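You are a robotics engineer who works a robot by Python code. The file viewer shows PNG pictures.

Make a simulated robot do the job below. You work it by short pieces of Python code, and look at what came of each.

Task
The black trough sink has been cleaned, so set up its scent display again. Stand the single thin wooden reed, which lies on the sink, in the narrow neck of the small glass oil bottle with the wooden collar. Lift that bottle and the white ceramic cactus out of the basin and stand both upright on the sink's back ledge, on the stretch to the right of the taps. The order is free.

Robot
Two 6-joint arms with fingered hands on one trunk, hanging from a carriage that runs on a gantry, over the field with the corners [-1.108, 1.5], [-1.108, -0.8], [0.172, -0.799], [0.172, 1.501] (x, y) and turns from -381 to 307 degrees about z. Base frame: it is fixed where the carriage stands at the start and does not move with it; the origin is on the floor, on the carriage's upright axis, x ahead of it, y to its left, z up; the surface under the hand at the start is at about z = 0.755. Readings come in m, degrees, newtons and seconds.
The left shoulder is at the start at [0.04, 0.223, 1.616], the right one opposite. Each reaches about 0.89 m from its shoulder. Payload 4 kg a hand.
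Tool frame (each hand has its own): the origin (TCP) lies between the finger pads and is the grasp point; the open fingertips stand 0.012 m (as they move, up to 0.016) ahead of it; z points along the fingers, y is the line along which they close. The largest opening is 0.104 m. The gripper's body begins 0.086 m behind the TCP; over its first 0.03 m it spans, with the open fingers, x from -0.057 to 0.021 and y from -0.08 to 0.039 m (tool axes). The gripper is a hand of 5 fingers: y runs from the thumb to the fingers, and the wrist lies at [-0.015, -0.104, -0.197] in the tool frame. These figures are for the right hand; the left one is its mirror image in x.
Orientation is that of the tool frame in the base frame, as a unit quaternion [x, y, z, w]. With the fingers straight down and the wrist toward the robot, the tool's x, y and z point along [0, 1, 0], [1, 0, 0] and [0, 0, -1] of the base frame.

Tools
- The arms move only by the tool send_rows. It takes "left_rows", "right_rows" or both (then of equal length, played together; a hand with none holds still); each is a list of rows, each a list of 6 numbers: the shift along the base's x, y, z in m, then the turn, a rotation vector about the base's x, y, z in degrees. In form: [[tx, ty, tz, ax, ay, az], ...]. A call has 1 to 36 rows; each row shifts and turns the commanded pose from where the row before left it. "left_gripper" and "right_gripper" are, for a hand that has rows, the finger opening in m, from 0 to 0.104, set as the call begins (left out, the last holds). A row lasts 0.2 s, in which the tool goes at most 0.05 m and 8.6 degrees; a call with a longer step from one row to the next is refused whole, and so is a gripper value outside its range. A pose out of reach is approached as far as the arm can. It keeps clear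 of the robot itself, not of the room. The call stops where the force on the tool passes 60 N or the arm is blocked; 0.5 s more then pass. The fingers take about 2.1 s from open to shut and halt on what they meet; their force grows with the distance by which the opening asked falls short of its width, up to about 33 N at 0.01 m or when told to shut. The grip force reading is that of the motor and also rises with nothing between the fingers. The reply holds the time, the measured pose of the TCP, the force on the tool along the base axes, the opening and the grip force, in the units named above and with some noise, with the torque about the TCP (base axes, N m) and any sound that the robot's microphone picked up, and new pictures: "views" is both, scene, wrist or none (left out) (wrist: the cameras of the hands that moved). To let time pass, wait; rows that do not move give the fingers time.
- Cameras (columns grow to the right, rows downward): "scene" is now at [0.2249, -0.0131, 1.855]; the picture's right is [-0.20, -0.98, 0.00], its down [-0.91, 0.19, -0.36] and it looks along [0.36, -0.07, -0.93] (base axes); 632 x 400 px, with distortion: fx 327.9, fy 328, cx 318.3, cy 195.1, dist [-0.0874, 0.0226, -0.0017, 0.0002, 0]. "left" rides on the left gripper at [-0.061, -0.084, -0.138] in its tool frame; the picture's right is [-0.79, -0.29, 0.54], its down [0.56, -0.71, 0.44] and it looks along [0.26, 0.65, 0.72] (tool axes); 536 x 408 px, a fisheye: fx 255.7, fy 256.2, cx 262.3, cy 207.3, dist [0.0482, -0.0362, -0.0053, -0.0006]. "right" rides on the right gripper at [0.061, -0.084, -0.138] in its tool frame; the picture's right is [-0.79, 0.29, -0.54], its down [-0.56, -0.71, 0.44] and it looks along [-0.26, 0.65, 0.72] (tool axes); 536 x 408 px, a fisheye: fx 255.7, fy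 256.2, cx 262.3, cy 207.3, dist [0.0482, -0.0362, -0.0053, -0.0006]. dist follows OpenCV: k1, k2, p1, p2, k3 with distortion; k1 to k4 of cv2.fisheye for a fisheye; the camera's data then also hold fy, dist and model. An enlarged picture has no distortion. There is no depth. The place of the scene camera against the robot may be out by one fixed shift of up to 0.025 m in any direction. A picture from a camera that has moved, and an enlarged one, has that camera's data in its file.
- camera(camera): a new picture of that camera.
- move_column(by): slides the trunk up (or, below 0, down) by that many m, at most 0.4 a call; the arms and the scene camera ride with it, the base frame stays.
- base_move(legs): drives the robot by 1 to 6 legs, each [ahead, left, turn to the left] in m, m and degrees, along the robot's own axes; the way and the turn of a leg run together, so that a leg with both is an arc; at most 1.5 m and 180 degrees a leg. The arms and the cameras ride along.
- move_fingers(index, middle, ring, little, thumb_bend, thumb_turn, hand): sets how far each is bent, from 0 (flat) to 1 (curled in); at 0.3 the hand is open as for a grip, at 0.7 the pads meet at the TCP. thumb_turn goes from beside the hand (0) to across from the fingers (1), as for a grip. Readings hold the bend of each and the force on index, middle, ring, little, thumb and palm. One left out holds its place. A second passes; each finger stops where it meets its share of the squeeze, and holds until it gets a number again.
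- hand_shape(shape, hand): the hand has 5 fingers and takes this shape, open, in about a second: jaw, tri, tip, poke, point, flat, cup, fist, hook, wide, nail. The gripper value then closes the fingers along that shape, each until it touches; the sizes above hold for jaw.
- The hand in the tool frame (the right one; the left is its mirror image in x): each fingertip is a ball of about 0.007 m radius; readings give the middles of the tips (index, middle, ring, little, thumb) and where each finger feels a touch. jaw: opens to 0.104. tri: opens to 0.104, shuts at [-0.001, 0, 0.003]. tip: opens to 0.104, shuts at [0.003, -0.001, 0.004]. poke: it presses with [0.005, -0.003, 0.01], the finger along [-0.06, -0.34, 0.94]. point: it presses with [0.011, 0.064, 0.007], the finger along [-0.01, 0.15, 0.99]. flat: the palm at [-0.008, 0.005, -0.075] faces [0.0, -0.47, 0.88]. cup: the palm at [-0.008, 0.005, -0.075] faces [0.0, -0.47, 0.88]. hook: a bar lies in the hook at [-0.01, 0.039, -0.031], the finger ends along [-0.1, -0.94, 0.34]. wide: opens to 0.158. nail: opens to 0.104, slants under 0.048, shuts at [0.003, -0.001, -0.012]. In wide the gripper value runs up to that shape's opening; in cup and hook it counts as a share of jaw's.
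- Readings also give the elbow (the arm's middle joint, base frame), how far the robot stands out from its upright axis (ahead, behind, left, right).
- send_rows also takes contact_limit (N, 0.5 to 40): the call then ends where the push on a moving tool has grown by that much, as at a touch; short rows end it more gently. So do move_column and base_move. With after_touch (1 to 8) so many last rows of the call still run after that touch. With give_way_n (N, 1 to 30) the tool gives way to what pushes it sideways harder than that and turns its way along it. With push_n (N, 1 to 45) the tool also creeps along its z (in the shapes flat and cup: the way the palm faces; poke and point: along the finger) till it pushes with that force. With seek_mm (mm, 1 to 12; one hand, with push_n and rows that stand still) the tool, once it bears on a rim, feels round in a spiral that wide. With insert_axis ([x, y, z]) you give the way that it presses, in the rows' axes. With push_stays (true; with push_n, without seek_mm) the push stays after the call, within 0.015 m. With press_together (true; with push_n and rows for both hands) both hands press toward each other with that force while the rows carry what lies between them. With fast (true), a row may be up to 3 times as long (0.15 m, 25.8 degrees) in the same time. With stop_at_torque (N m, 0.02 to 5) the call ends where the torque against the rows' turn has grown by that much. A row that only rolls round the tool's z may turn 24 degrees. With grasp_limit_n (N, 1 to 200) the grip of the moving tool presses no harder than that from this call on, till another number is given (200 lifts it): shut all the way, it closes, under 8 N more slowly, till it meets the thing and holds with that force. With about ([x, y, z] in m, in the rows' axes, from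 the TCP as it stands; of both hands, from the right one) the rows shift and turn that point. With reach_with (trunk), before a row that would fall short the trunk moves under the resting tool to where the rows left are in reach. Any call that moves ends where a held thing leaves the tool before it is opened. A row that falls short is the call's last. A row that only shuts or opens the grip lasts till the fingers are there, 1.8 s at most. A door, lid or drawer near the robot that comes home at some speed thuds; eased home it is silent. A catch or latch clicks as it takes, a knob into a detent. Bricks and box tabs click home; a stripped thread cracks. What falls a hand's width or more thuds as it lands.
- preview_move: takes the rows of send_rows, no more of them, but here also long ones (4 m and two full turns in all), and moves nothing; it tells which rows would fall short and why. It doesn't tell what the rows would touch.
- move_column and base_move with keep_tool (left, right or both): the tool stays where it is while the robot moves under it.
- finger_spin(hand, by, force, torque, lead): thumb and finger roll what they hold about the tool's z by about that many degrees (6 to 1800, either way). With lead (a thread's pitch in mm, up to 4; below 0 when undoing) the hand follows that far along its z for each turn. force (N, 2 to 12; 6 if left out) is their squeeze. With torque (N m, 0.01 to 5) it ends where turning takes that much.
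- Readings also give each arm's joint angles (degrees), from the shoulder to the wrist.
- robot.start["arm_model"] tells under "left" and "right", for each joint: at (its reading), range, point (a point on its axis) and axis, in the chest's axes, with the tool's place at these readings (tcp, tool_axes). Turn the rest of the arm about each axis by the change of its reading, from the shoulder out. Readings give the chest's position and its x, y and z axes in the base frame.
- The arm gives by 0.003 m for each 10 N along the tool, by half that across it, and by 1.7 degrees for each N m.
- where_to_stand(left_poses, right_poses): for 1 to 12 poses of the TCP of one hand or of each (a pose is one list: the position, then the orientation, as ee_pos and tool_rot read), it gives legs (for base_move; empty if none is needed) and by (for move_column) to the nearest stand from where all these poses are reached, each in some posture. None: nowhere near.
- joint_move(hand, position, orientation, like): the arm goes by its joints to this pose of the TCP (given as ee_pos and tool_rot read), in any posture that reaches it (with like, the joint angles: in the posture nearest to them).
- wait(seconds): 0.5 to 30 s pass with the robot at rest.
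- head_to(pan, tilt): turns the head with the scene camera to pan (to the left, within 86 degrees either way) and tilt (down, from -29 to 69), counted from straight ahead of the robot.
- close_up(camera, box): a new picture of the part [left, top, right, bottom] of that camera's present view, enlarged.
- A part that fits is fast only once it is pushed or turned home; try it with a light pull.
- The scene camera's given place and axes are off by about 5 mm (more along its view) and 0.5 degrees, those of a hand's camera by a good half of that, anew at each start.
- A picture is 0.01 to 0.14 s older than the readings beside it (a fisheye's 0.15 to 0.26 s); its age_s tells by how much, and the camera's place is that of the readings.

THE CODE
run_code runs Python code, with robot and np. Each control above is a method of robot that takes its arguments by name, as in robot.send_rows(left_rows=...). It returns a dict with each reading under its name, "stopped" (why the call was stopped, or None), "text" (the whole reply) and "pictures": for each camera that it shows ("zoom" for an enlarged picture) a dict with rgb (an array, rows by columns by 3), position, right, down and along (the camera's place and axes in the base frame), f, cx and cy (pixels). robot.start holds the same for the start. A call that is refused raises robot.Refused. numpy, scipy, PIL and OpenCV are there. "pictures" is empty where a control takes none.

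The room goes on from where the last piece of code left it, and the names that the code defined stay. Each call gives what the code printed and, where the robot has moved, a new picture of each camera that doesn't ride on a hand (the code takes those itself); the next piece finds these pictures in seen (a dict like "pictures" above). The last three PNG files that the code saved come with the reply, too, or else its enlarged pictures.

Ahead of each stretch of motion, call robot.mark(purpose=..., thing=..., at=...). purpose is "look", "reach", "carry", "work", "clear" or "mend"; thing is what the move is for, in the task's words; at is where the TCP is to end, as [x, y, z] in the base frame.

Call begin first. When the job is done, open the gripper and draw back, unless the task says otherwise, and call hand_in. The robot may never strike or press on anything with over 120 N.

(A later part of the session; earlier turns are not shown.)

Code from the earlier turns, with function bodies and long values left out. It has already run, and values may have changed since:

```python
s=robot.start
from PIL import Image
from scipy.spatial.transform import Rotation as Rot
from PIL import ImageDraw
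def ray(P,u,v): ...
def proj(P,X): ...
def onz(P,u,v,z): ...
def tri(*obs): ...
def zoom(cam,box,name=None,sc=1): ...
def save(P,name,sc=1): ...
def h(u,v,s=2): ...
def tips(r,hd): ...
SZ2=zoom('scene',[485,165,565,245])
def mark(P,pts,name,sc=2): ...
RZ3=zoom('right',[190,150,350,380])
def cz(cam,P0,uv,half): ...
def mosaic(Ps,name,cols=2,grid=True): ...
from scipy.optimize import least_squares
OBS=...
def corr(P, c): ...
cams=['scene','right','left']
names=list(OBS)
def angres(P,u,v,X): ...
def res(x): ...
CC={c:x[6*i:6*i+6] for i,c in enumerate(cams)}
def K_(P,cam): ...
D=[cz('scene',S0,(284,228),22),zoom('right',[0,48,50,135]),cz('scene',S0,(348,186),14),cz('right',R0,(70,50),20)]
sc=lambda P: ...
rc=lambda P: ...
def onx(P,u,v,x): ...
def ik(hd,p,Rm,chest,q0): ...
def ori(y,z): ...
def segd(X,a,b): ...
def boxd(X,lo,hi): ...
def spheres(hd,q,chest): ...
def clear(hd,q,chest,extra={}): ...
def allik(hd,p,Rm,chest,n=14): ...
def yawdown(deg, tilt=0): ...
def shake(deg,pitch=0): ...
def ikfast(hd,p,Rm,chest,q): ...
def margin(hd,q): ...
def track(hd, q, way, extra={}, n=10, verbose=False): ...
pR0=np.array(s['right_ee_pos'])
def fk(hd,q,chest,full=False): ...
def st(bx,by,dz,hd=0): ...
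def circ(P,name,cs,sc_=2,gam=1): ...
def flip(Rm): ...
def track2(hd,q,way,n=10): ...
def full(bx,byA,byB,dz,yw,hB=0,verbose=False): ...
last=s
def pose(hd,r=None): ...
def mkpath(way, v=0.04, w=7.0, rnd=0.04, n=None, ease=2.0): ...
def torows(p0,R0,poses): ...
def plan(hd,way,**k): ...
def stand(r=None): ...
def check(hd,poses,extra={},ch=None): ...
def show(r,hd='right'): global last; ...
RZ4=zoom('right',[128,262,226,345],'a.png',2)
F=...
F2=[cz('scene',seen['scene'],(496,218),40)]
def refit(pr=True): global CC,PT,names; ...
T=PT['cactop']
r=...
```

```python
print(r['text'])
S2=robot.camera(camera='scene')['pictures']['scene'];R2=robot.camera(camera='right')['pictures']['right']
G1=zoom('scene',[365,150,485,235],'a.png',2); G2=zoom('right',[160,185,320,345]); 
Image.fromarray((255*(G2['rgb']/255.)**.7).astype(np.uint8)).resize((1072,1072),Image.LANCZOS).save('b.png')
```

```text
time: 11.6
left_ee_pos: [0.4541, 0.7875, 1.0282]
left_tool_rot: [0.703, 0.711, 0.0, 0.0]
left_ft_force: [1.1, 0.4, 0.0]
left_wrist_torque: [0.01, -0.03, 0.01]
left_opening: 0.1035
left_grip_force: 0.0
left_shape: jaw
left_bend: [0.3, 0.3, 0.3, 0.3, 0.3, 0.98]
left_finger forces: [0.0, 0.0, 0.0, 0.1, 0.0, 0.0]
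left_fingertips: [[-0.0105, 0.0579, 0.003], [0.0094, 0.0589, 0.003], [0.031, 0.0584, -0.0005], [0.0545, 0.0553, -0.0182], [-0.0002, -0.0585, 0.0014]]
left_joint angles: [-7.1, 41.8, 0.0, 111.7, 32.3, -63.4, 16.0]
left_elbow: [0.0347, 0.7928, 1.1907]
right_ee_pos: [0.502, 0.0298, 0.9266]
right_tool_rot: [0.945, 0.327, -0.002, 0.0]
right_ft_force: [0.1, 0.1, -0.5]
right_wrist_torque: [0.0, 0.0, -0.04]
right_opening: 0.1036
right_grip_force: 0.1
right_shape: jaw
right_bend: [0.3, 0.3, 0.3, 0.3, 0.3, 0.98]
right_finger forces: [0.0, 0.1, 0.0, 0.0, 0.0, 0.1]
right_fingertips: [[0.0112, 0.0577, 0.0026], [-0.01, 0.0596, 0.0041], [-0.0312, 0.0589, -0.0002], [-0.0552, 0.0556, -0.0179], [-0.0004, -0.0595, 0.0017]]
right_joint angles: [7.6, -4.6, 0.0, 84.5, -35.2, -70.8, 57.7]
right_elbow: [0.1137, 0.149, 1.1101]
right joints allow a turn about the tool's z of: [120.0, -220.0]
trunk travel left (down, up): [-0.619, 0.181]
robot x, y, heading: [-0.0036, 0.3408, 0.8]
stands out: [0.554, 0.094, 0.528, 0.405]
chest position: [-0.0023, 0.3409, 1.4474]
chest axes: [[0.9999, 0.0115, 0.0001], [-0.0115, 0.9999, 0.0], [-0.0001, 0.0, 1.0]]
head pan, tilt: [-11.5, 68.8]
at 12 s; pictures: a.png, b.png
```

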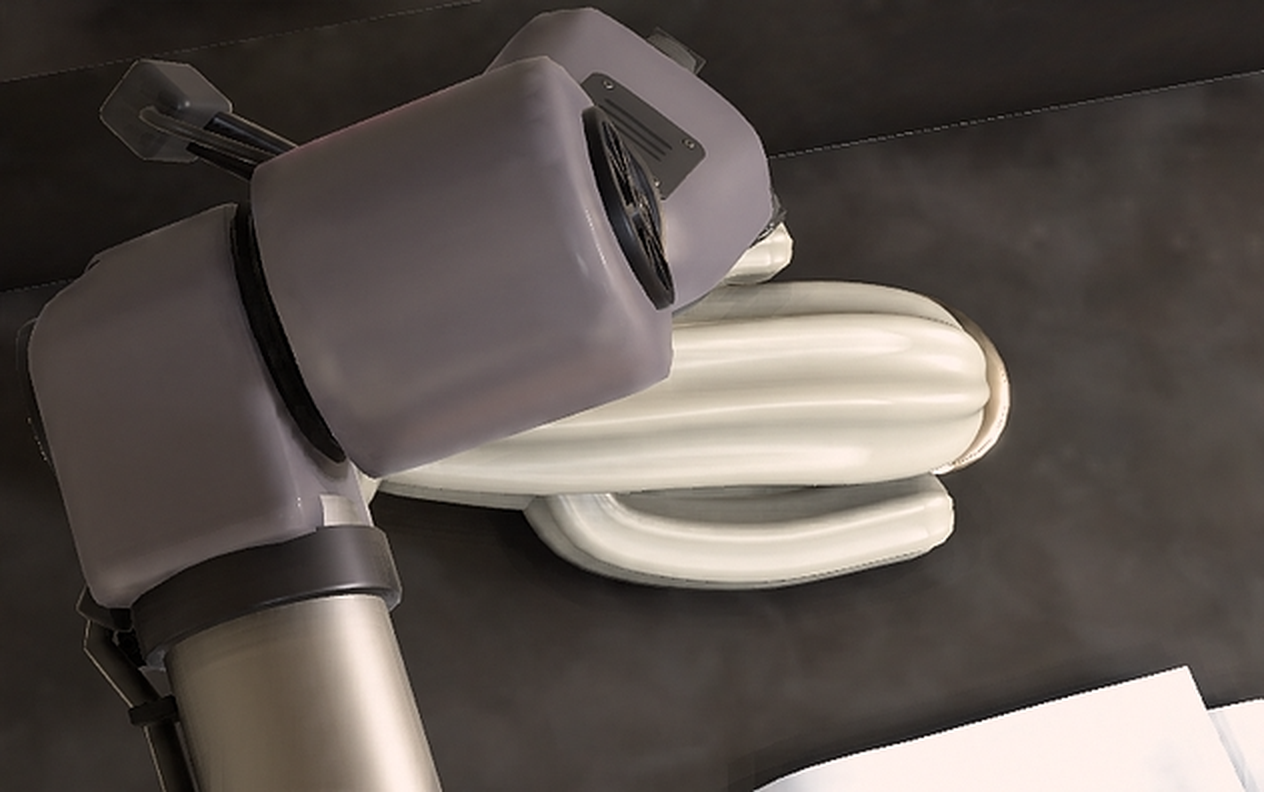

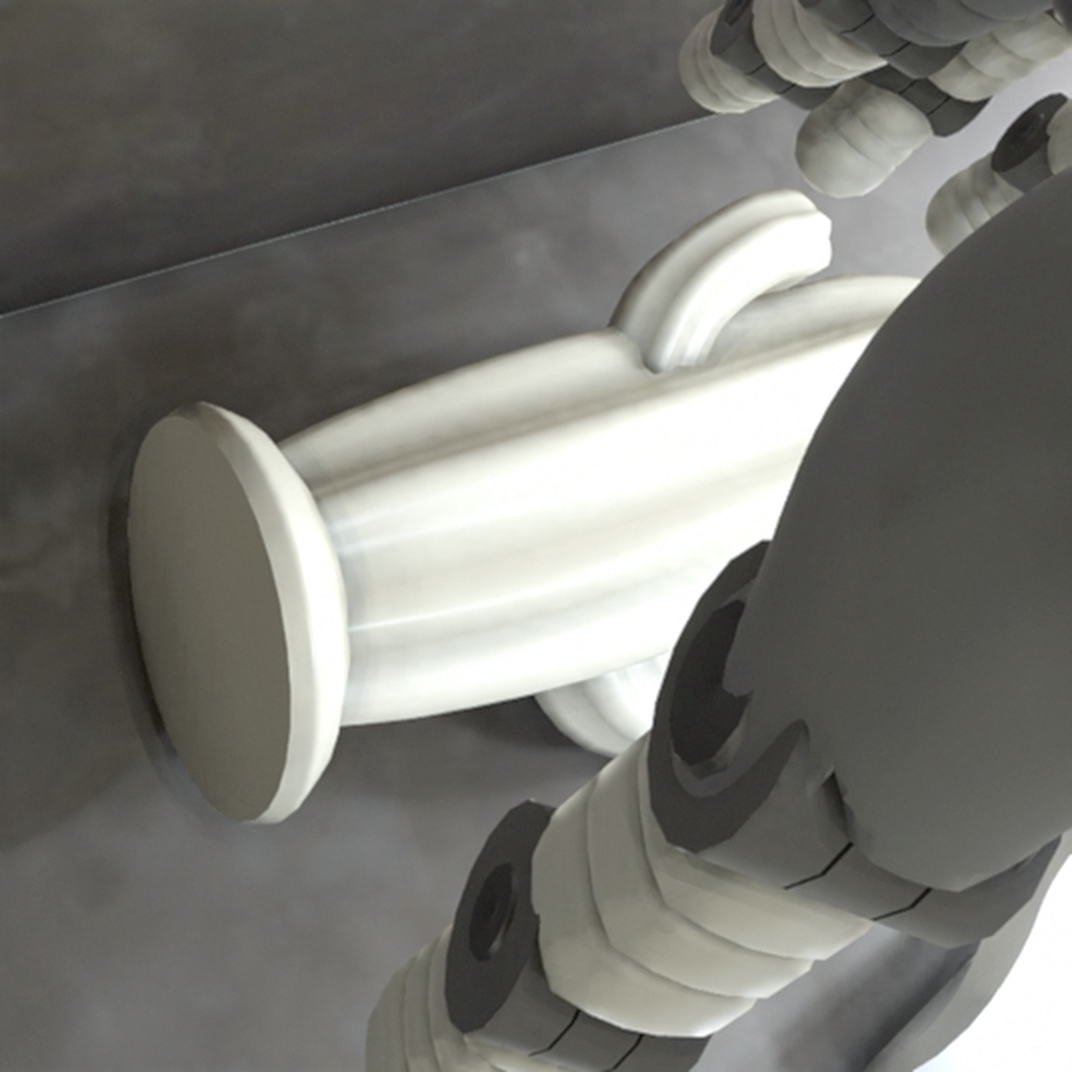

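```python
g1=sc(G1);g2=rc(G2)
for z in (.793,): 
    print('top',onz(g1,*h(992,385),z),'base centre',onz(g2,*h(208,620),z))
print('base rim L/R',onz(g2,*h(203,403),.80),onz(g2,*h(266,824),.80))
print('small arm tip',tri((g1,*h(790,248)),(g2,*h(826,235))))
for z in (.775,.785,.795): print(z,'big arm tip',onz(g1,*h(950,505),z),'big arm root',onz(g1,*h(570,505),z),onz(g2,*h(600,690),z))
print('trunk edges',onz(g1,*h(830,282),.793),onz(g1,*h(830,484),.793),onz(g2,*h(500,350),.793),onz(g2,*h(500,703),.793))
# thumb joints of the open hand, in the tool frame, from the first pictures
Rs0=Rot.from_quat(s['right_tool_rot']).as_matrix()
for nm,a,b in [('thumb IP',(632,648),(362,765)),('thumb MCP',(676,568),(503,615)),('index PIP',(473,253),(596,112))]:
    X,e=tri((sc(SZ2),*h(*a)),(rc(RZ3),*h(*b))); print(nm,Rs0.T@(X-pR0),e)
```

```text
top [ 0.479 -0.181  0.793] base centre [0.514 0.037 0.793]
base rim L/R [0.549 0.026 0.8  ] [0.479 0.043 0.8  ]
small arm tip (array([ 0.533, -0.124,  0.812]), [0.0018, 0.0018])
0.775 big arm tip [ 0.446 -0.163  0.775] big arm root [ 0.47  -0.04   0.775] [ 0.467 -0.039  0.775]
0.785 big arm tip [ 0.444 -0.158  0.785] big arm root [ 0.467 -0.036  0.785] [ 0.468 -0.033  0.785]
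0.795 big arm tip [ 0.441 -0.152  0.795] big arm root [ 0.464 -0.032  0.795] [ 0.469 -0.027  0.795]
trunk edges [ 0.524 -0.141  0.793] [ 0.456 -0.118  0.793] [ 0.54  -0.04   0.793] [ 0.477 -0.007  0.793]
thumb IP [ 0.007 -0.055 -0.014] [0.0006, 0.0006]
thumb MCP [ 0.01  -0.042 -0.043] [0.0005, 0.0005]
index PIP [ 0.018  0.042 -0.036] [0.0003, 0.0003]
at 12 s; pictures: none, as the robot has not moved
```

```python
c_=robot.camera(camera='right'); print(c_['text'][:300]); 
a=r['pictures']['right']['rgb'].astype(float).mean(2); b=c_['pictures']['right']['rgb'].astype(float).mean(2)
Image.fromarray(np.clip(np.hstack([a[190:330,150:330],b[190:330,150:330],128+2*(a-b)[190:330,150:330]]),0,255).astype(np.uint8)).resize((1350,350)).save('a.png')
G3=zoom('scene',[425,170,475,220]); g3=sc(G3)
Image.fromarray(G3['rgb']).resize((1264,792),Image.LANCZOS).save('b.png')
mark(sc(S2),[PT[n] for n in ('reedF','reedN','mouth','drain','soap','C')],'c.png')
```

```text
taken
at 12 s; pictures: a.png, b.png, c.png
```

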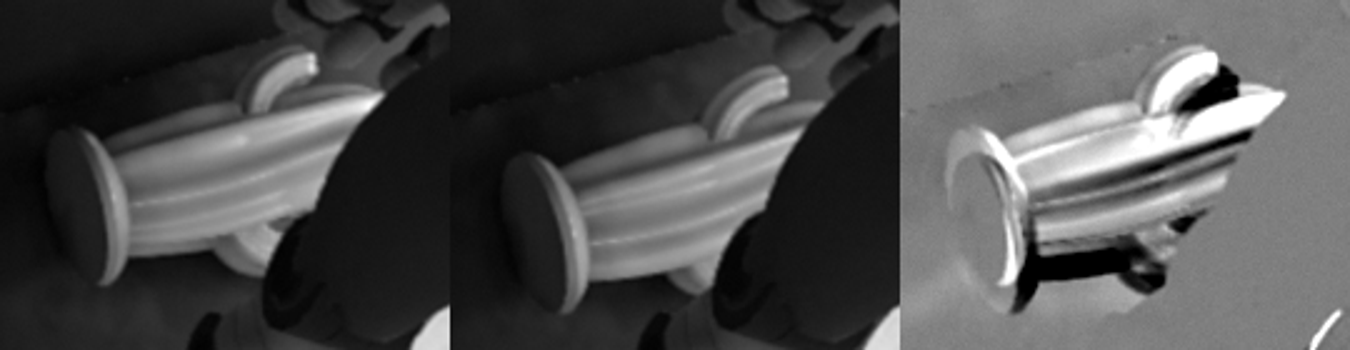

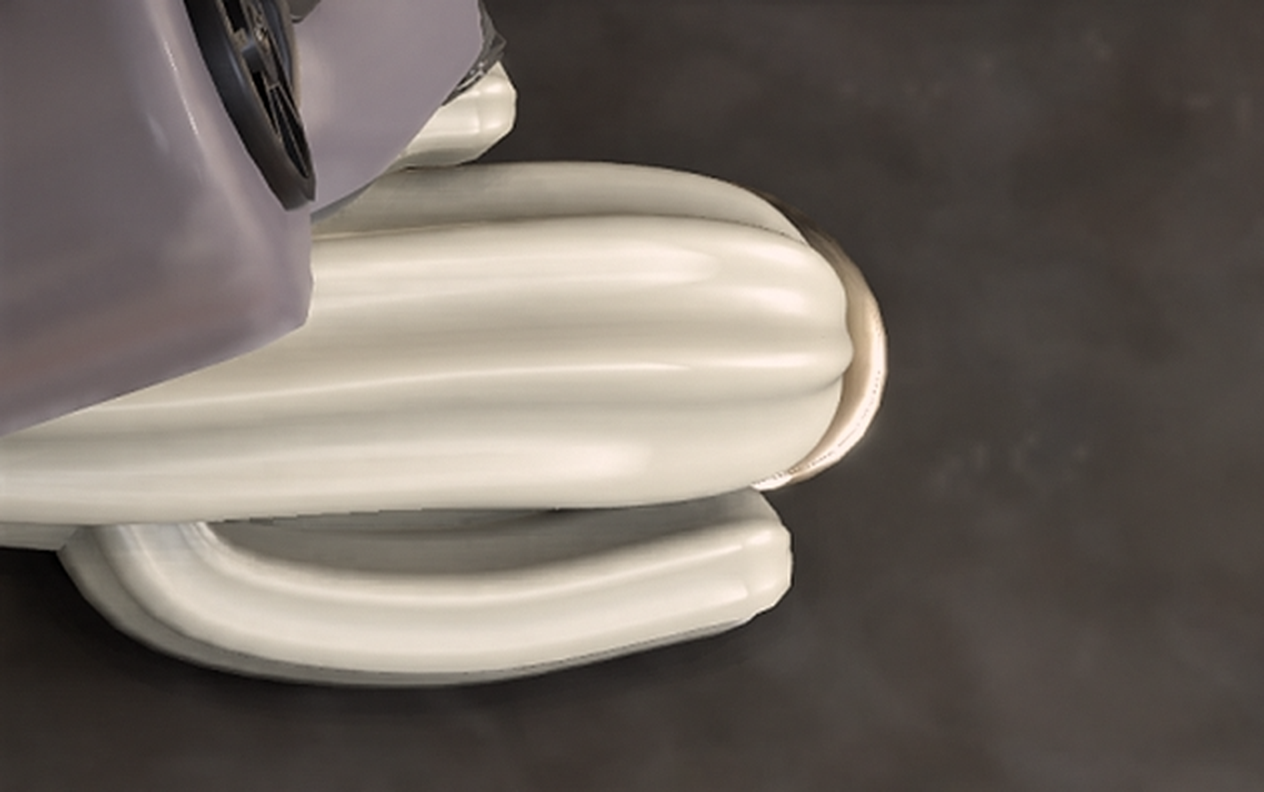

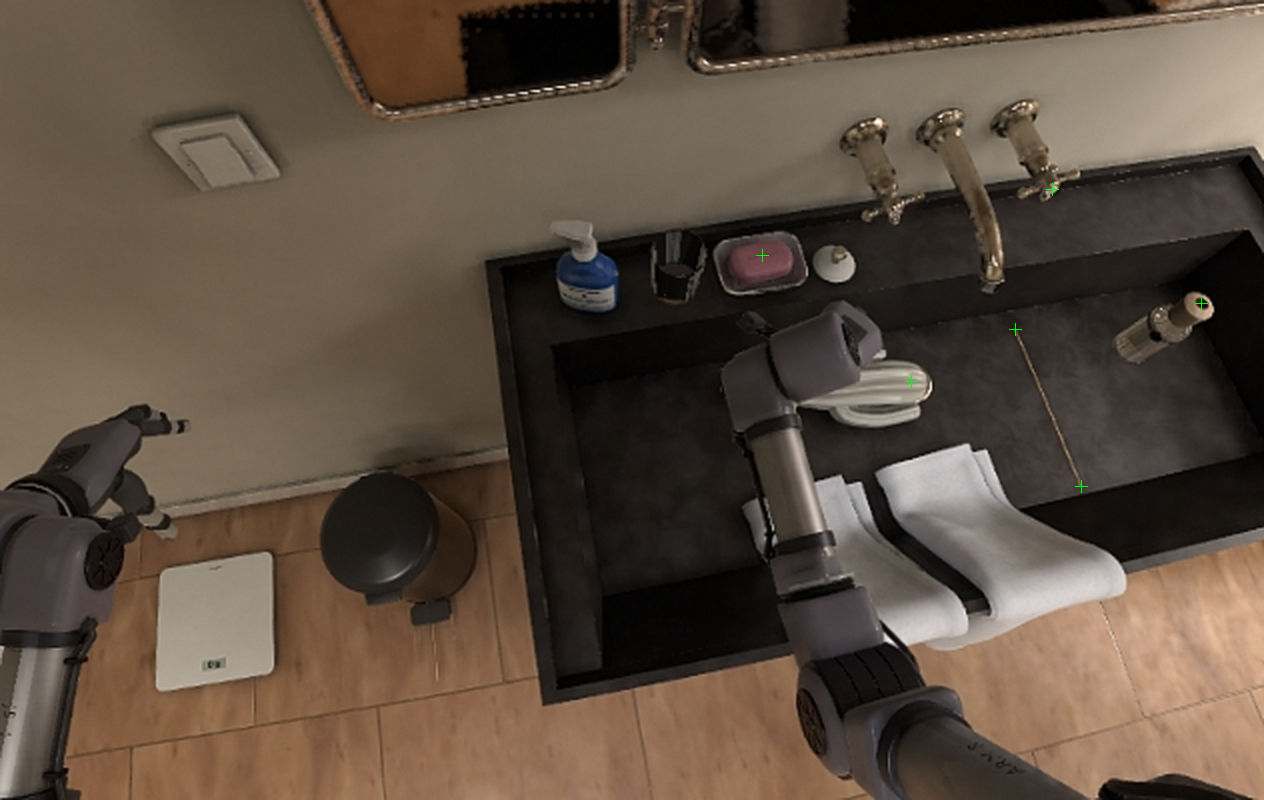

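```python
# foot disc: fit circle pose from its outline in the hand camera
ring=[(203,403),(165,420),(135,470),(130,540),(138,630),(160,710),(200,780),(245,818),(272,800),(288,740),(287,650),(272,560),(245,480),(215,432)]
def discres(x,Rr=.0335):
    c=x[:3];a=x[3];b=x[4]; u=np.array([np.cos(a)*np.cos(b),np.sin(a)*np.cos(b),np.sin(b)]);out=[]
    for uv in ring[1:]:
        o,d=ray(g2,*h(*uv)); X=o+d*((c-o)@u)/(d@u); out.append(np.linalg.norm(X-c)-Rr)
    return out
up=[(450,166),(560,162),(640,166),(700,175),(760,197),(800,233),(835,275)];lo=[(100,522),(250,519),(400,511),(560,508),(680,502),(750,486),(800,457),(835,410)]
Bc=np.array([.514,.037,.7935]);Tc=onz(g3,*h(846,345),.7935); uax=(Tc-Bc)/np.linalg.norm(Tc-Bc); lat=np.cross([0,0,1],uax);lat/=np.linalg.norm(lat)
print(Tc,np.linalg.norm(Tc-Bc),uax,lat)
def sil(P,uv):
    o,d=ray(P,*h(*uv)); n=np.cross(uax,d);n/=np.linalg.norm(n); dist=(o-Bc)@n
    M=np.array([uax,-d,n]).T; sol=np.linalg.solve(M,o-Bc); return round(sol[0],3),round(dist,4),round(np.degrees(np.arctan2(n[2],n@lat)))
print([sil(g3,a) for a in up]);print([sil(g3,a) for a in lo])
print('big arm outer',[sil(g3,a) for a in [(100,612),(200,663),(400,687),(560,670),(700,636),(780,605),(792,560)]])
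print('big arm inner',[sil(g3,a) for a in [(260,555),(400,573),(560,565),(700,525),(760,495)]])
print('hand cam',[sil(g2,a) for a in [(300,432),(400,385),(500,352),(600,330),(800,285),(880,276)]],[sil(g2,a) for a in [(350,726),(450,712),(540,694),(650,660)]])
print('small arm',[sil(g2,a) for a in [(620,305),(690,228),(785,190),(830,220),(828,265),(740,310)]],[sil(g3,a) for a in [(515,100),(480,158)]])
print('foot',[sil(g2,a) for a in [(203,403),(266,824)]])
print('big arm root',[sil(g2,a) for a in [(540,700),(570,735),(615,756)]])
```

```text
[ 0.478 -0.179  0.793] 0.21893067509310585 [-0.166 -0.986  0.   ] [ 0.986 -0.166  0.   ]
[(np.float64(0.143), np.float64(0.036), 23), (np.float64(0.164), np.float64(0.0363), 23), (np.float64(0.179), np.float64(0.0352), 23), (np.float64(0.191), np.float64(0.0332), 23), (np.float64(0.203), np.float64(0.0288), 23), (np.float64(0.21), np.float64(0.0217), 22), (np.float64(0.217), np.float64(0.0135), 22)]
[(np.float64(0.074), np.float64(-0.0307), 19), (np.float64(0.103), np.float64(-0.0308), 19), (np.float64(0.132), np.float64(-0.0299), 19), (np.float64(0.163), np.float64(-0.03), 19), (np.float64(0.186), np.float64(-0.0294), 19), (np.float64(0.199), np.float64(-0.0266), 20), (np.float64(0.209), np.float64(-0.0213), 20), (np.float64(0.216), np.float64(-0.0124), 20)]
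big arm outer [(np.float64(0.073), np.float64(-0.0479), 18), (np.float64(0.092), np.float64(-0.0581), 18), (np.float64(0.13), np.float64(-0.0635), 17), (np.float64(0.161), np.float64(-0.061), 18), (np.float64(0.188), np.float64(-0.0551), 18), (np.float64(0.204), np.float64(-0.0496), 18), (np.float64(0.207), np.float64(-0.041), 19)]
big arm inner [(np.float64(0.105), np.float64(-0.0377), 19), (np.float64(0.131), np.float64(-0.0418), 19), (np.float64(0.162), np.float64(-0.0409), 19), (np.float64(0.189), np.float64(-0.0339), 19), (np.float64(0.201), np.float64(-0.0284), 19)]
hand cam [(np.float64(0.022), np.float64(0.0286), 12), (np.float64(0.043), np.float64(0.0338), 14), (np.float64(0.066), np.float64(0.0367), 14), (np.float64(0.091), np.float64(0.0375), 14), (np.float64(0.151), np.float64(0.0398), 15), (np.float64(0.178), np.float64(0.0387), 15)] [(np.float64(0.02), np.float64(-0.0248), 1), (np.float64(0.04), np.float64(-0.0282), 1), (np.float64(0.059), np.float64(-0.0305), 0), (np.float64(0.085), np.float64(-0.0313), 0)]
small arm [(np.float64(0.097), np.float64(0.0422), 15), (np.float64(0.118), np.float64(0.0568), 18), (np.float64(0.147), np.float64(0.0629), 20), (np.float64(0.162), np.float64(0.0543), 18), (np.float64(0.161), np.float64(0.0435), 16), (np.float64(0.131), np.float64(0.0365), 14)] [(np.float64(0.155), np.float64(0.0484), 24), (np.float64(0.149), np.float64(0.0374), 23)]
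foot [(np.float64(0.004), np.float64(0.0371), 14), (np.float64(0.002), np.float64(-0.0356), -1)]
big arm root [(np.float64(0.058), np.float64(-0.0315), 0), (np.float64(0.062), np.float64(-0.0394), -2), (np.float64(0.069), np.float64(-0.046), -3)]
at 12 s; pictures: none, as the robot has not moved
```

```python
HAND=[([x,y,z],r_) for x in (.011,-.01,-.031,-.053) for y,z,r_ in ((.059,.003 if x>-.05 else -.018,.008),(.058,-.033,.013),(.028,-.07,.015))]+[([0,-.06,.002],.008),([0,-.055,-.014],.011),([0,-.042,-.043],.014),([0,-.025,-.075],.02)]
_sph=spheres
HELD=[]
def spheres(hd,q,chest):
    p,R=fk(hd,q,chest)
    return _sph(hd,q,chest)+[('fing',p+R@np.array(c),r_) for c,r_ in HAND]+[('held',p+R@np.array(c),r_) for c,r_ in HELD]
Bc2=Bc+.0035*lat
def graspR(alpha,roll):
    z=-np.cos(np.radians(alpha))*uax-np.sin(np.radians(alpha))*np.array([0,0,1.])
    return Rot.from_rotvec(-uax*np.radians(roll)).as_matrix()@ori(lat,z)
Rg=graspR(58,6); print(Rg)
pg=Bc2+.178*uax; pg[2]=.799
piv=Bc2.copy();piv[2]=.758
def tip(th):
    Q=Rot.from_rotvec(-lat*np.radians(th)).as_matrix(); return piv+Q@(pg-piv),Q@Rg
Rup=tip(90)[1]; Yaw=lambda d:Rot.from_euler('z',d,degrees=True).as_matrix()
qn=np.array(last['right_joint angles']);pn,Rn=pose('right');cA=stand()
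for by in (.12,.16):
    cM=cA.copy();cM[1]=by;cB=cA.copy();cB[1]=-.19;d=np.array([0,cA[1]-by,0])
    pre=pg-.07*Rg[:,2]+[-.0,0,.01]
    Rl=Yaw(85)@Rup; pc=np.array([.43,-.19,1.10])
    way=[(pn,Rn,cA),(pre+d,Rg,cA),(pre,Rg,cM),(pg,Rg,cM),(*tip(20),cM),(*tip(45),cM),([.44,-.09,1.0],Yaw(30)@tip(75)[1],cM),(pc,Rl,cM),(pc+[0,-.19-by,0],Rl,cB),([.652,-.46,1.095],Rl,cB),([.652,-.46,1.073],Rl,cB)]
    print(by);track('right',qn,way,verbose=True,n=8)
```

```text
[[ 0.195  0.981  0.   ]
 [ 0.827 -0.165  0.537]
 [ 0.527 -0.105 -0.843]]
0.12
   [0.488 0.044 0.868] [  2.  18.   0.  83.  44. -50.  10.] 20 0.0 (0.03, 'fing', 'ledge') 50 80
   [ 0.488 -0.177  0.868] [  2.  18.   0.  83.  44. -50.  10.] 41 0.0 (0.03, 'fing', 'ledge') 50 0
   [ 0.488 -0.139  0.799] [  6.  11.   0.  68.  44. -41.  -0.] 34 0.0 (0.03, 'fing', 'ledge') 41 15
   [ 0.492 -0.115  0.857] [  3.  -1.   0.  84.   2. -54.  16.] 22 0.0 (0.024, 'fing', 'ledge') 43 42
   [ 0.501 -0.059  0.913] [  7. -20.   0.  80. -43. -61.  20.] 3 0.0 (0.02, 'palm', 'spout') 56 45
   [ 0.44 -0.09  1.  ] [-12. -32.   0. 104. -58. -42. -25.] -9 0.0 (0.033, 'fing', 'ledge') 42 44
   [ 0.43 -0.19  1.1 ] [-28.  31.   0. 136.  25. -38. -66.] -8 0.0 (0.049, 'fing', 'spout') 38 103
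   [ 0.43 -0.5   1.1 ] [-28.  31.   0. 136.  25. -38. -66.] 8 0.0 (0.075, 'fing', 'spout') 38 0
   [ 0.652 -0.46   1.095] [ 16.   7.   0. 100.  29. -54. -91.] 11 0.0 (0.033, 'fing', 'wall') 43 46
   [ 0.652 -0.46   1.073] [ 15.   6.   0.  97.  30. -51. -93.] 29 0.0 (0.033, 'fing', 'wall') 51 3
0.16
   [0.488 0.004 0.868] [  3.  23.   0.  80.  52. -49.   6.] 21 0.0 (0.03, 'fing', 'ledge') 49 87
   [ 0.488 -0.177  0.868] [  3.  23.   0.  80.  52. -49.   6.] 46 0.0 (0.03, 'fing', 'ledge') 49 0
   [ 0.488 -0.139  0.799] [  7.  15.   0.  65.  52. -42.  -5.] 38 0.0 (0.03, 'fing', 'ledge') 42 15
   [ 0.492 -0.115  0.857] [  3.   4.   0.  84.   8. -54.  15.] 27 0.0 (0.024, 'fing', 'ledge') 43 43
   [ 0.501 -0.059  0.913] [  7. -15.   0.  83. -37. -62.  17.] 8 0.0 (0.02, 'palm', 'spout') 56 45
   [ 0.44 -0.09  1.  ] [-11. -25.   0. 107. -49. -46. -27.] -2 0.0 (0.033, 'fing', 'ledge') 46 44
   [ 0.43 -0.19  1.1 ] [-34.  48.   0. 131.  17. -23. -47.] 0 0.0 (0.049, 'fing', 'spout') 23 98
   [ 0.43 -0.54  1.1 ] [-34.  48.   0. 131.  17. -23. -47.] 13 0.0 (0.075, 'fing', 'spout') 23 0
   [ 0.652 -0.46   1.095] [ 16.   7.   0. 100.  29. -54. -91.] 14 0.0 (0.033, 'fing', 'wall') 33 58
   [ 0.652 -0.46   1.073] [ 15.   6.   0.  97.  30. -51. -93.] 29 0.0 (0.033, 'fing', 'wall') 51 3
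at 12 s; pictures: none, as the robot has not moved
```

```python
robot.mark(purpose='mend',thing='white ceramic cactus',at=[round(float(v),3) for v in pg])
pre=pg-.085*Rg[:,2]+[0,0,.015]; print(pre)
rows,ps=plan('right',[(pre+[-.003,.18,0],Rg)],v=.03,w=7); check('right',ps)
pv=robot.preview_move(right_rows=rows)['text']; print(pv)
if 'every row is in reach' in pv:
    r=robot.send_rows(right_rows=rows,grasp_limit_n=30); show(r)
    if not r['stopped']:
        r=robot.base_move(legs=[[0,-.18,0]]); show(r)
        R3=robot.camera(camera='right')['pictures']['right']; save(R3,'a.png',2)
```

```text
[ 0.488 -0.185  0.886]
right 10 rows; margin 19 max step 12 err 0.0001 (0.033, 'fing', 'ledge') end q [  1.  25.   0.  84.  52. -50.   9.]
every row is in reach
right fingertips at the last pose, as now bent (base frame): [[0.543, -0.004, 0.883], [0.54, -0.021, 0.87], [0.536, -0.041, 0.863], [0.527, -0.07, 0.866], [0.427, 0.006, 0.89]]
stopped None t 14.3
  ee_pos [0.4848, -0.0047, 0.8849]
  tool_rot [0.743, 0.608, 0.178, -0.217]
  ft_force [-0.3, -0.4, 0.1]
  wrist_torque [-0.02, 0.0, -0.02]
  opening 0.1036
  grip_force 0.0
  shape jaw
  bend [0.3, 0.3, 0.3, 0.3, 0.3, 0.98]
  finger forces [0.0, 0.1, 0.0, 0.0, 0.0, 0.0]
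  joint angles [1.1, 25.2, 0.0, 83.5, 52.3, -50.5, 9.2]
  base [-0.0036, 0.3408, 0.8] [-0.0023, 0.341, 1.4474]
  | right joints allow a turn about the tool's z of: [130.0, -60.0]
stopped None t 16.1
  ee_pos [0.4863, -0.1838, 0.886]
  tool_rot [0.743, 0.608, 0.177, -0.217]
  ft_force [-0.7, 0.2, 0.7]
  wrist_torque [-0.01, -0.01, -0.01]
  opening 0.1036
  grip_force 0.1
  shape jaw
  bend [0.3, 0.3, 0.3, 0.3, 0.3, 0.98]
  finger forces [0.1, 0.0, 0.0, 0.0, 0.1, 0.0]
  joint angles [1.1, 25.1, 0.0, 83.6, 52.2, -50.5, 9.3]
  base [-0.0013, 0.1661, 0.6] [-0.0002, 0.1636, 1.4476]
at 16 s; pictures: scene, a.png
```

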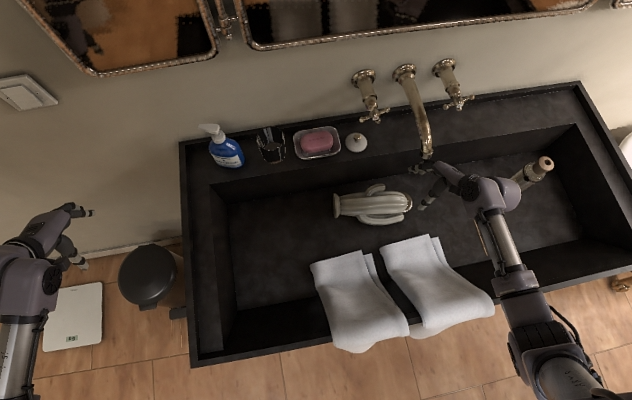

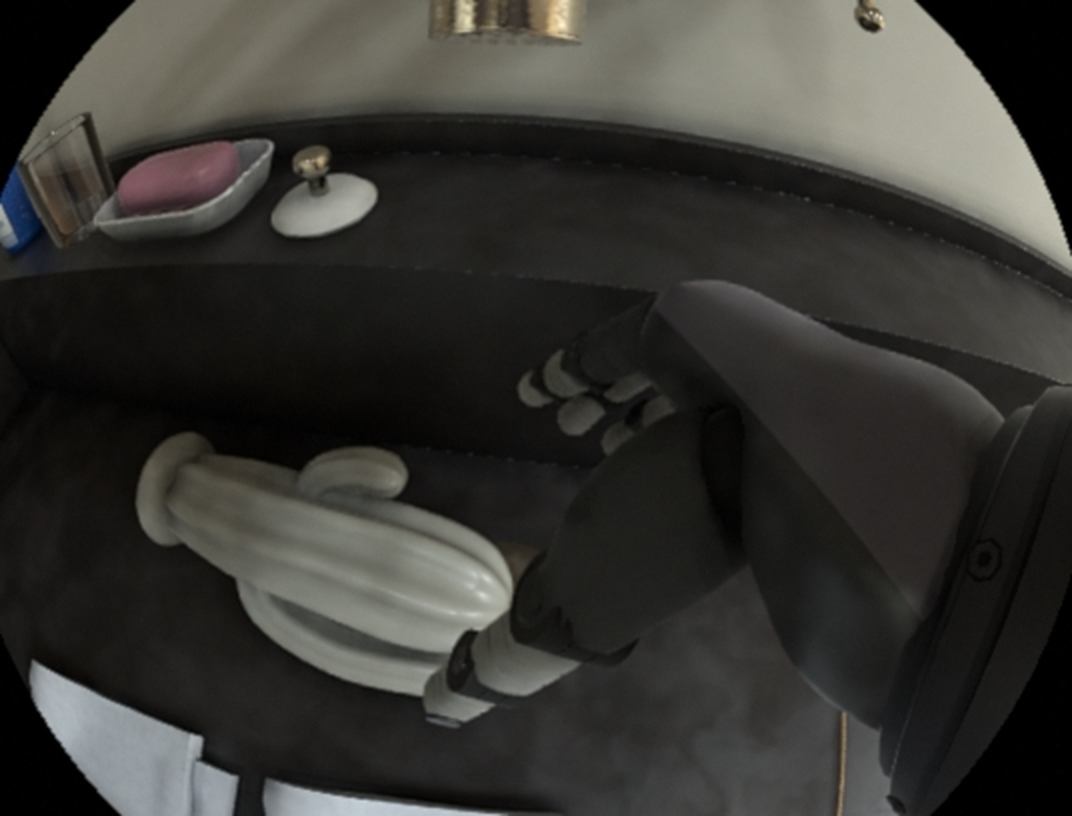

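```python
def gsave(P,name,g=.7,s_=2): Image.fromarray((255*(P['rgb']/255.)**g).astype(np.uint8)).resize((P['rgb'].shape[1]*s_,P['rgb'].shape[0]*s_),Image.LANCZOS).save(name)
H1=zoom('right',[140,212,275,355]);gsave(H1,'a.png')
H2=zoom('scene',[325,175,425,235]);gsave(H2,'b.png')
H3=zoom('right',[60,205,270,355]);gsave(H3,'c.png')
```

```text
at 16 s; pictures: a.png, b.png, c.png
```

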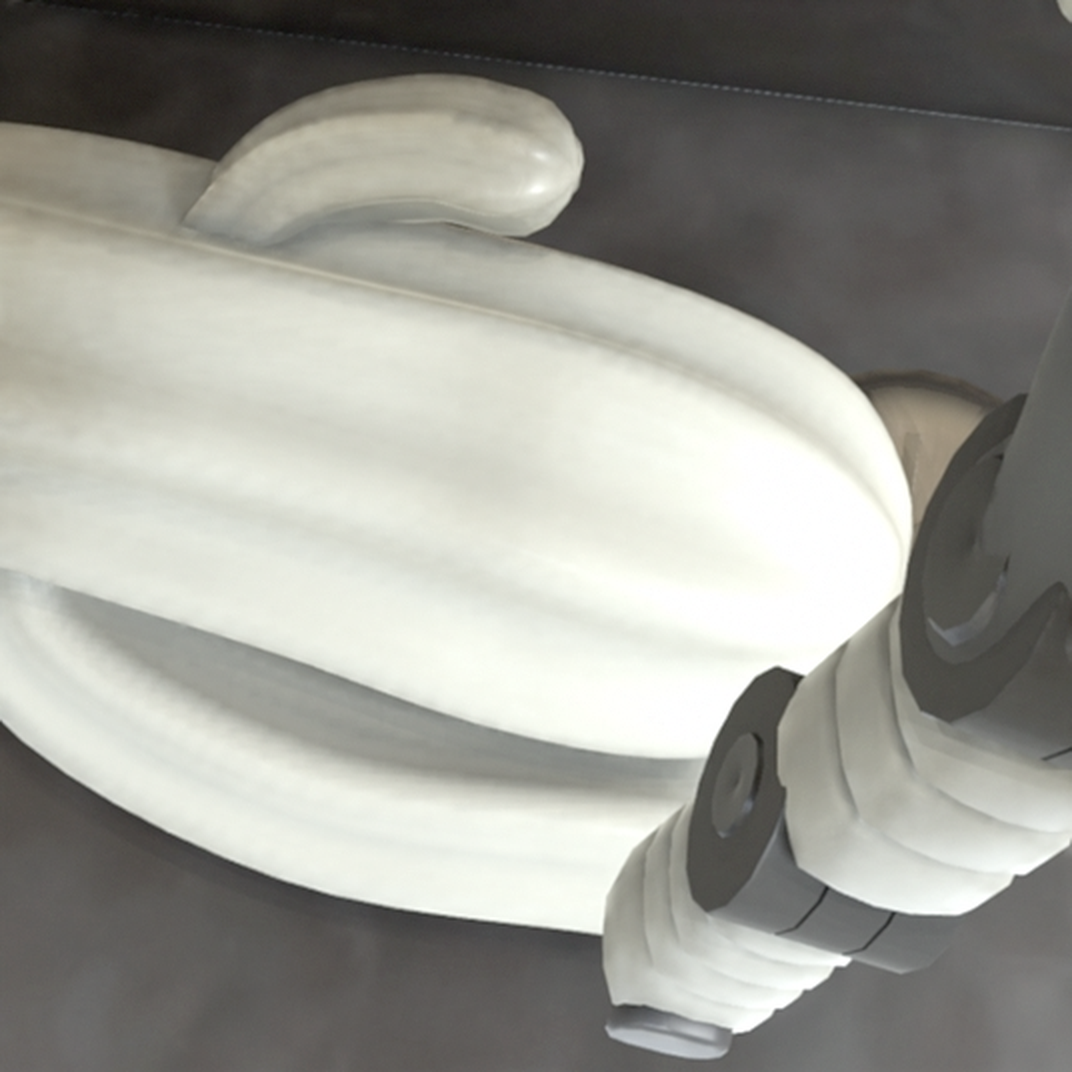

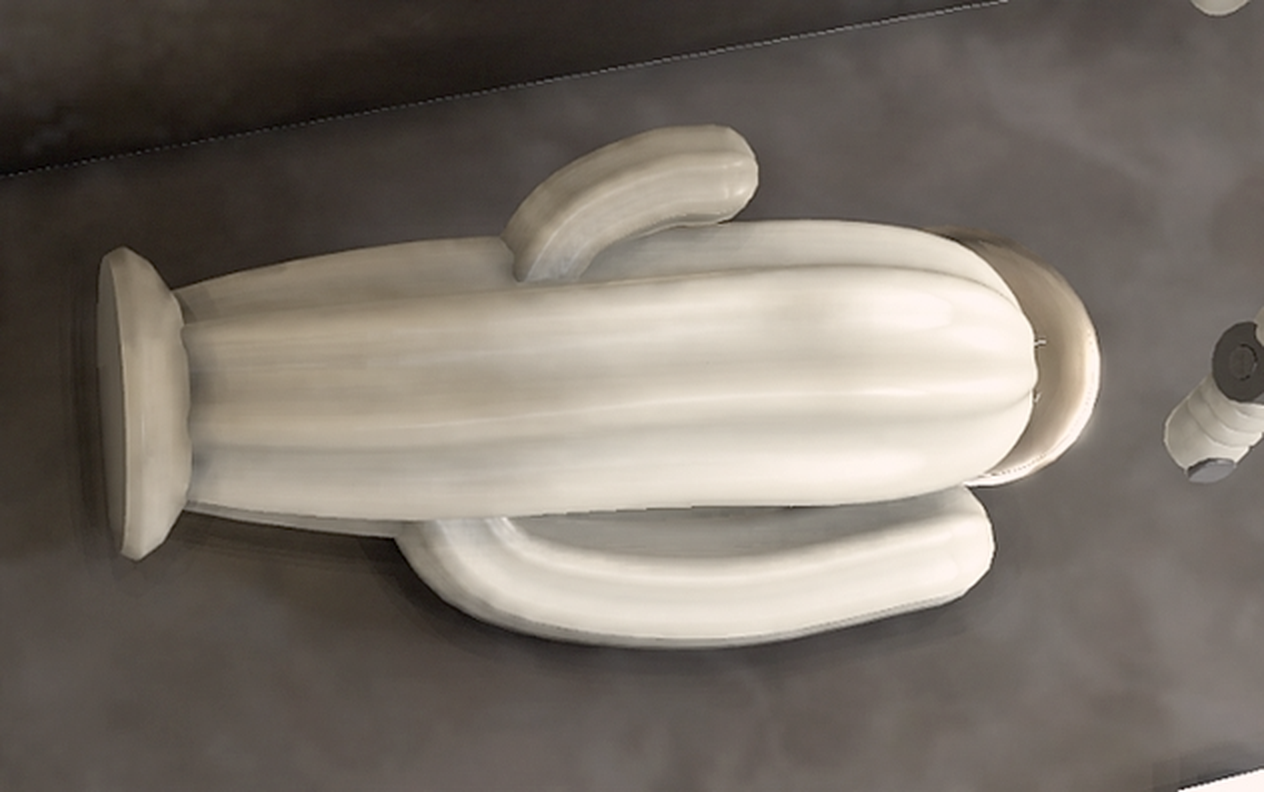

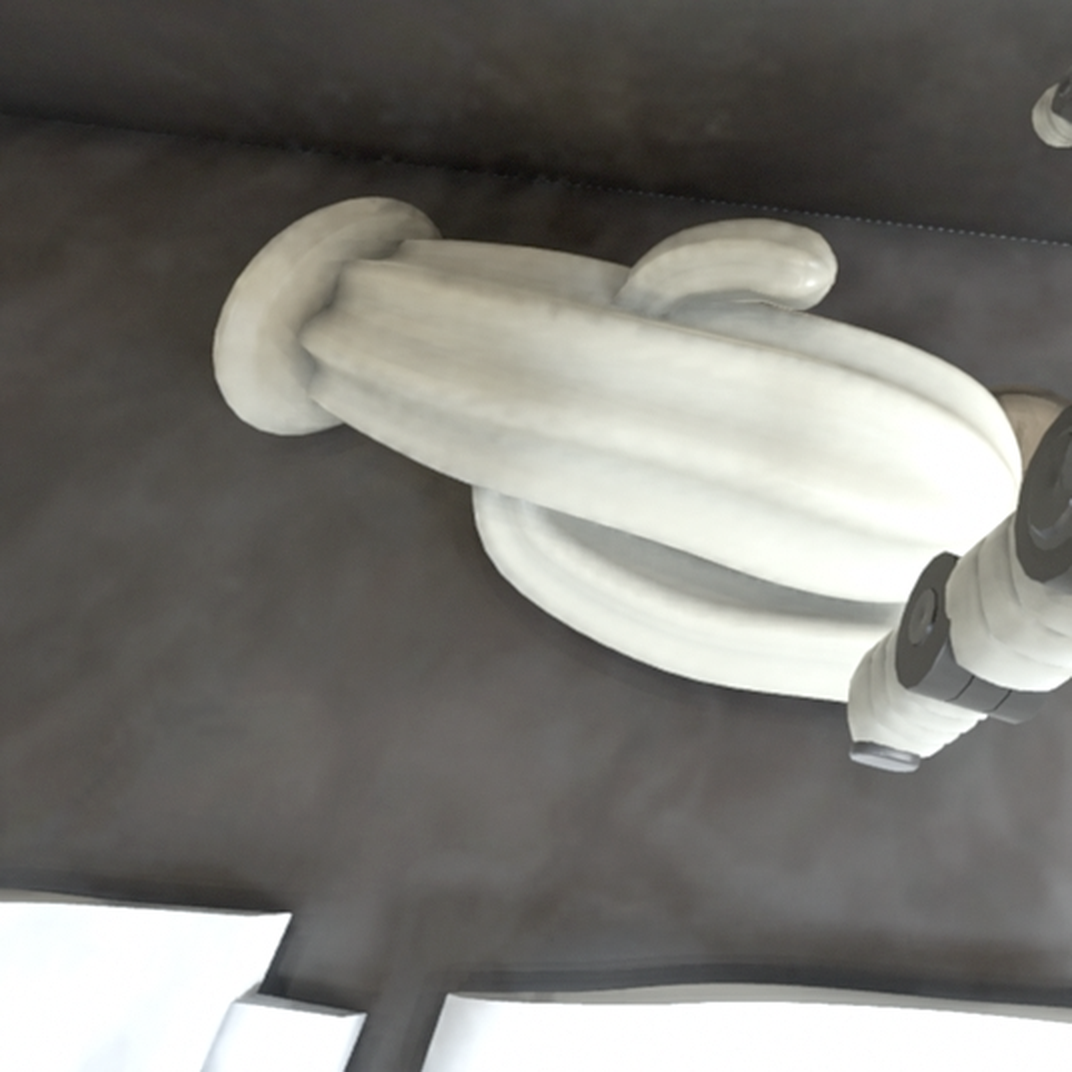

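```python
h1=rc(H1);h2=sc(H2);h3=rc(H3)
def loc(X): d=np.array(X)-Bc2; return np.array([d@uax,d@lat,X[2]]).round(4)
for nm,ob in [('small tip',[(h1,*h(568,172)),(h2,*h(757,172)),(g2,*h(826,235))]),('top',[(h1,*h(893,600)),(h2,*h(1033,365)),(g3,*h(846,345))]),
  ('arm root notch',[(h1,*h(186,226)),(h2,*h(520,279)),(g2,*h(650,368))]),('big tip',[(h2,*h(993,545)),(g3,*h(792,556))]),('big root',[(h2,*h(508,518)),(h3,*h(545,507))])]:
    X,e=tri(*ob); print(nm,loc(X),e)
def overlay(P,name,B,u,cs,pts=[],g=.8):
    l=np.cross(u,[1,0,0] if abs(u[0])<.8 else [0,1,0]);l/=np.linalg.norm(l);m=np.cross(u,l)
    im=Image.fromarray((255*(P['rgb']/255.)**g).astype(np.uint8)); im=im.resize((im.width*2,im.height*2),Image.LANCZOS); d=ImageDraw.Draw(im)
    for s_,r_ in cs:
        for t in np.linspace(0,2*np.pi,60,endpoint=False):
            x,y=(proj(P,B+s_*u+r_*(np.cos(t)*l+np.sin(t)*m))+.5)*2-.5; d.ellipse([x-1,y-1,x+1,y+1],fill=(0,160,0))
    for X in pts:
        x,y=(proj(P,X)+.5)*2-.5; d.ellipse([x-4,y-4,x+4,y+4],fill=(255,0,0))
    im.save(name)
CP=[(.002,.0365),(.05,.032),(.143,.034),(.178,.0325),(.203,.027),(.219,.004)]
ft=[pg+Rg@np.array(c) for c in ([.009,.038,.006],[-.01,.038,.006],[0,-.037,.005],[0,-.06,.002],[.011,.058,.003])]
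print([loc(f) for f in ft])
overlay(h3,'a.png',Bc2,uax,CP,ft);overlay(h2,'b.png',Bc2,uax,CP,ft);overlay(g2,'c.png',Bc2,uax,CP,ft)
```

```text
small tip [0.151 0.041 0.818] [0.0005, 0.0017, 0.0017]
top [ 0.219 -0.002  0.791] [0.0004, 0.0012, 0.0012]
arm root notch [0.094 0.017 0.812] [0.0018, 0.0019, 0.0032]
big tip [ 0.206 -0.042  0.783] [0.0001, 0.0001]
big root [ 0.093 -0.035  0.785] [0.0012, 0.0012]
[array([0.167, 0.038, 0.795]), array([0.183, 0.037, 0.785]), array([ 0.175, -0.037,  0.799]), array([ 0.177, -0.06 ,  0.804]), array([0.167, 0.058, 0.796])]
at 16 s; pictures: a.png, b.png, c.png
```

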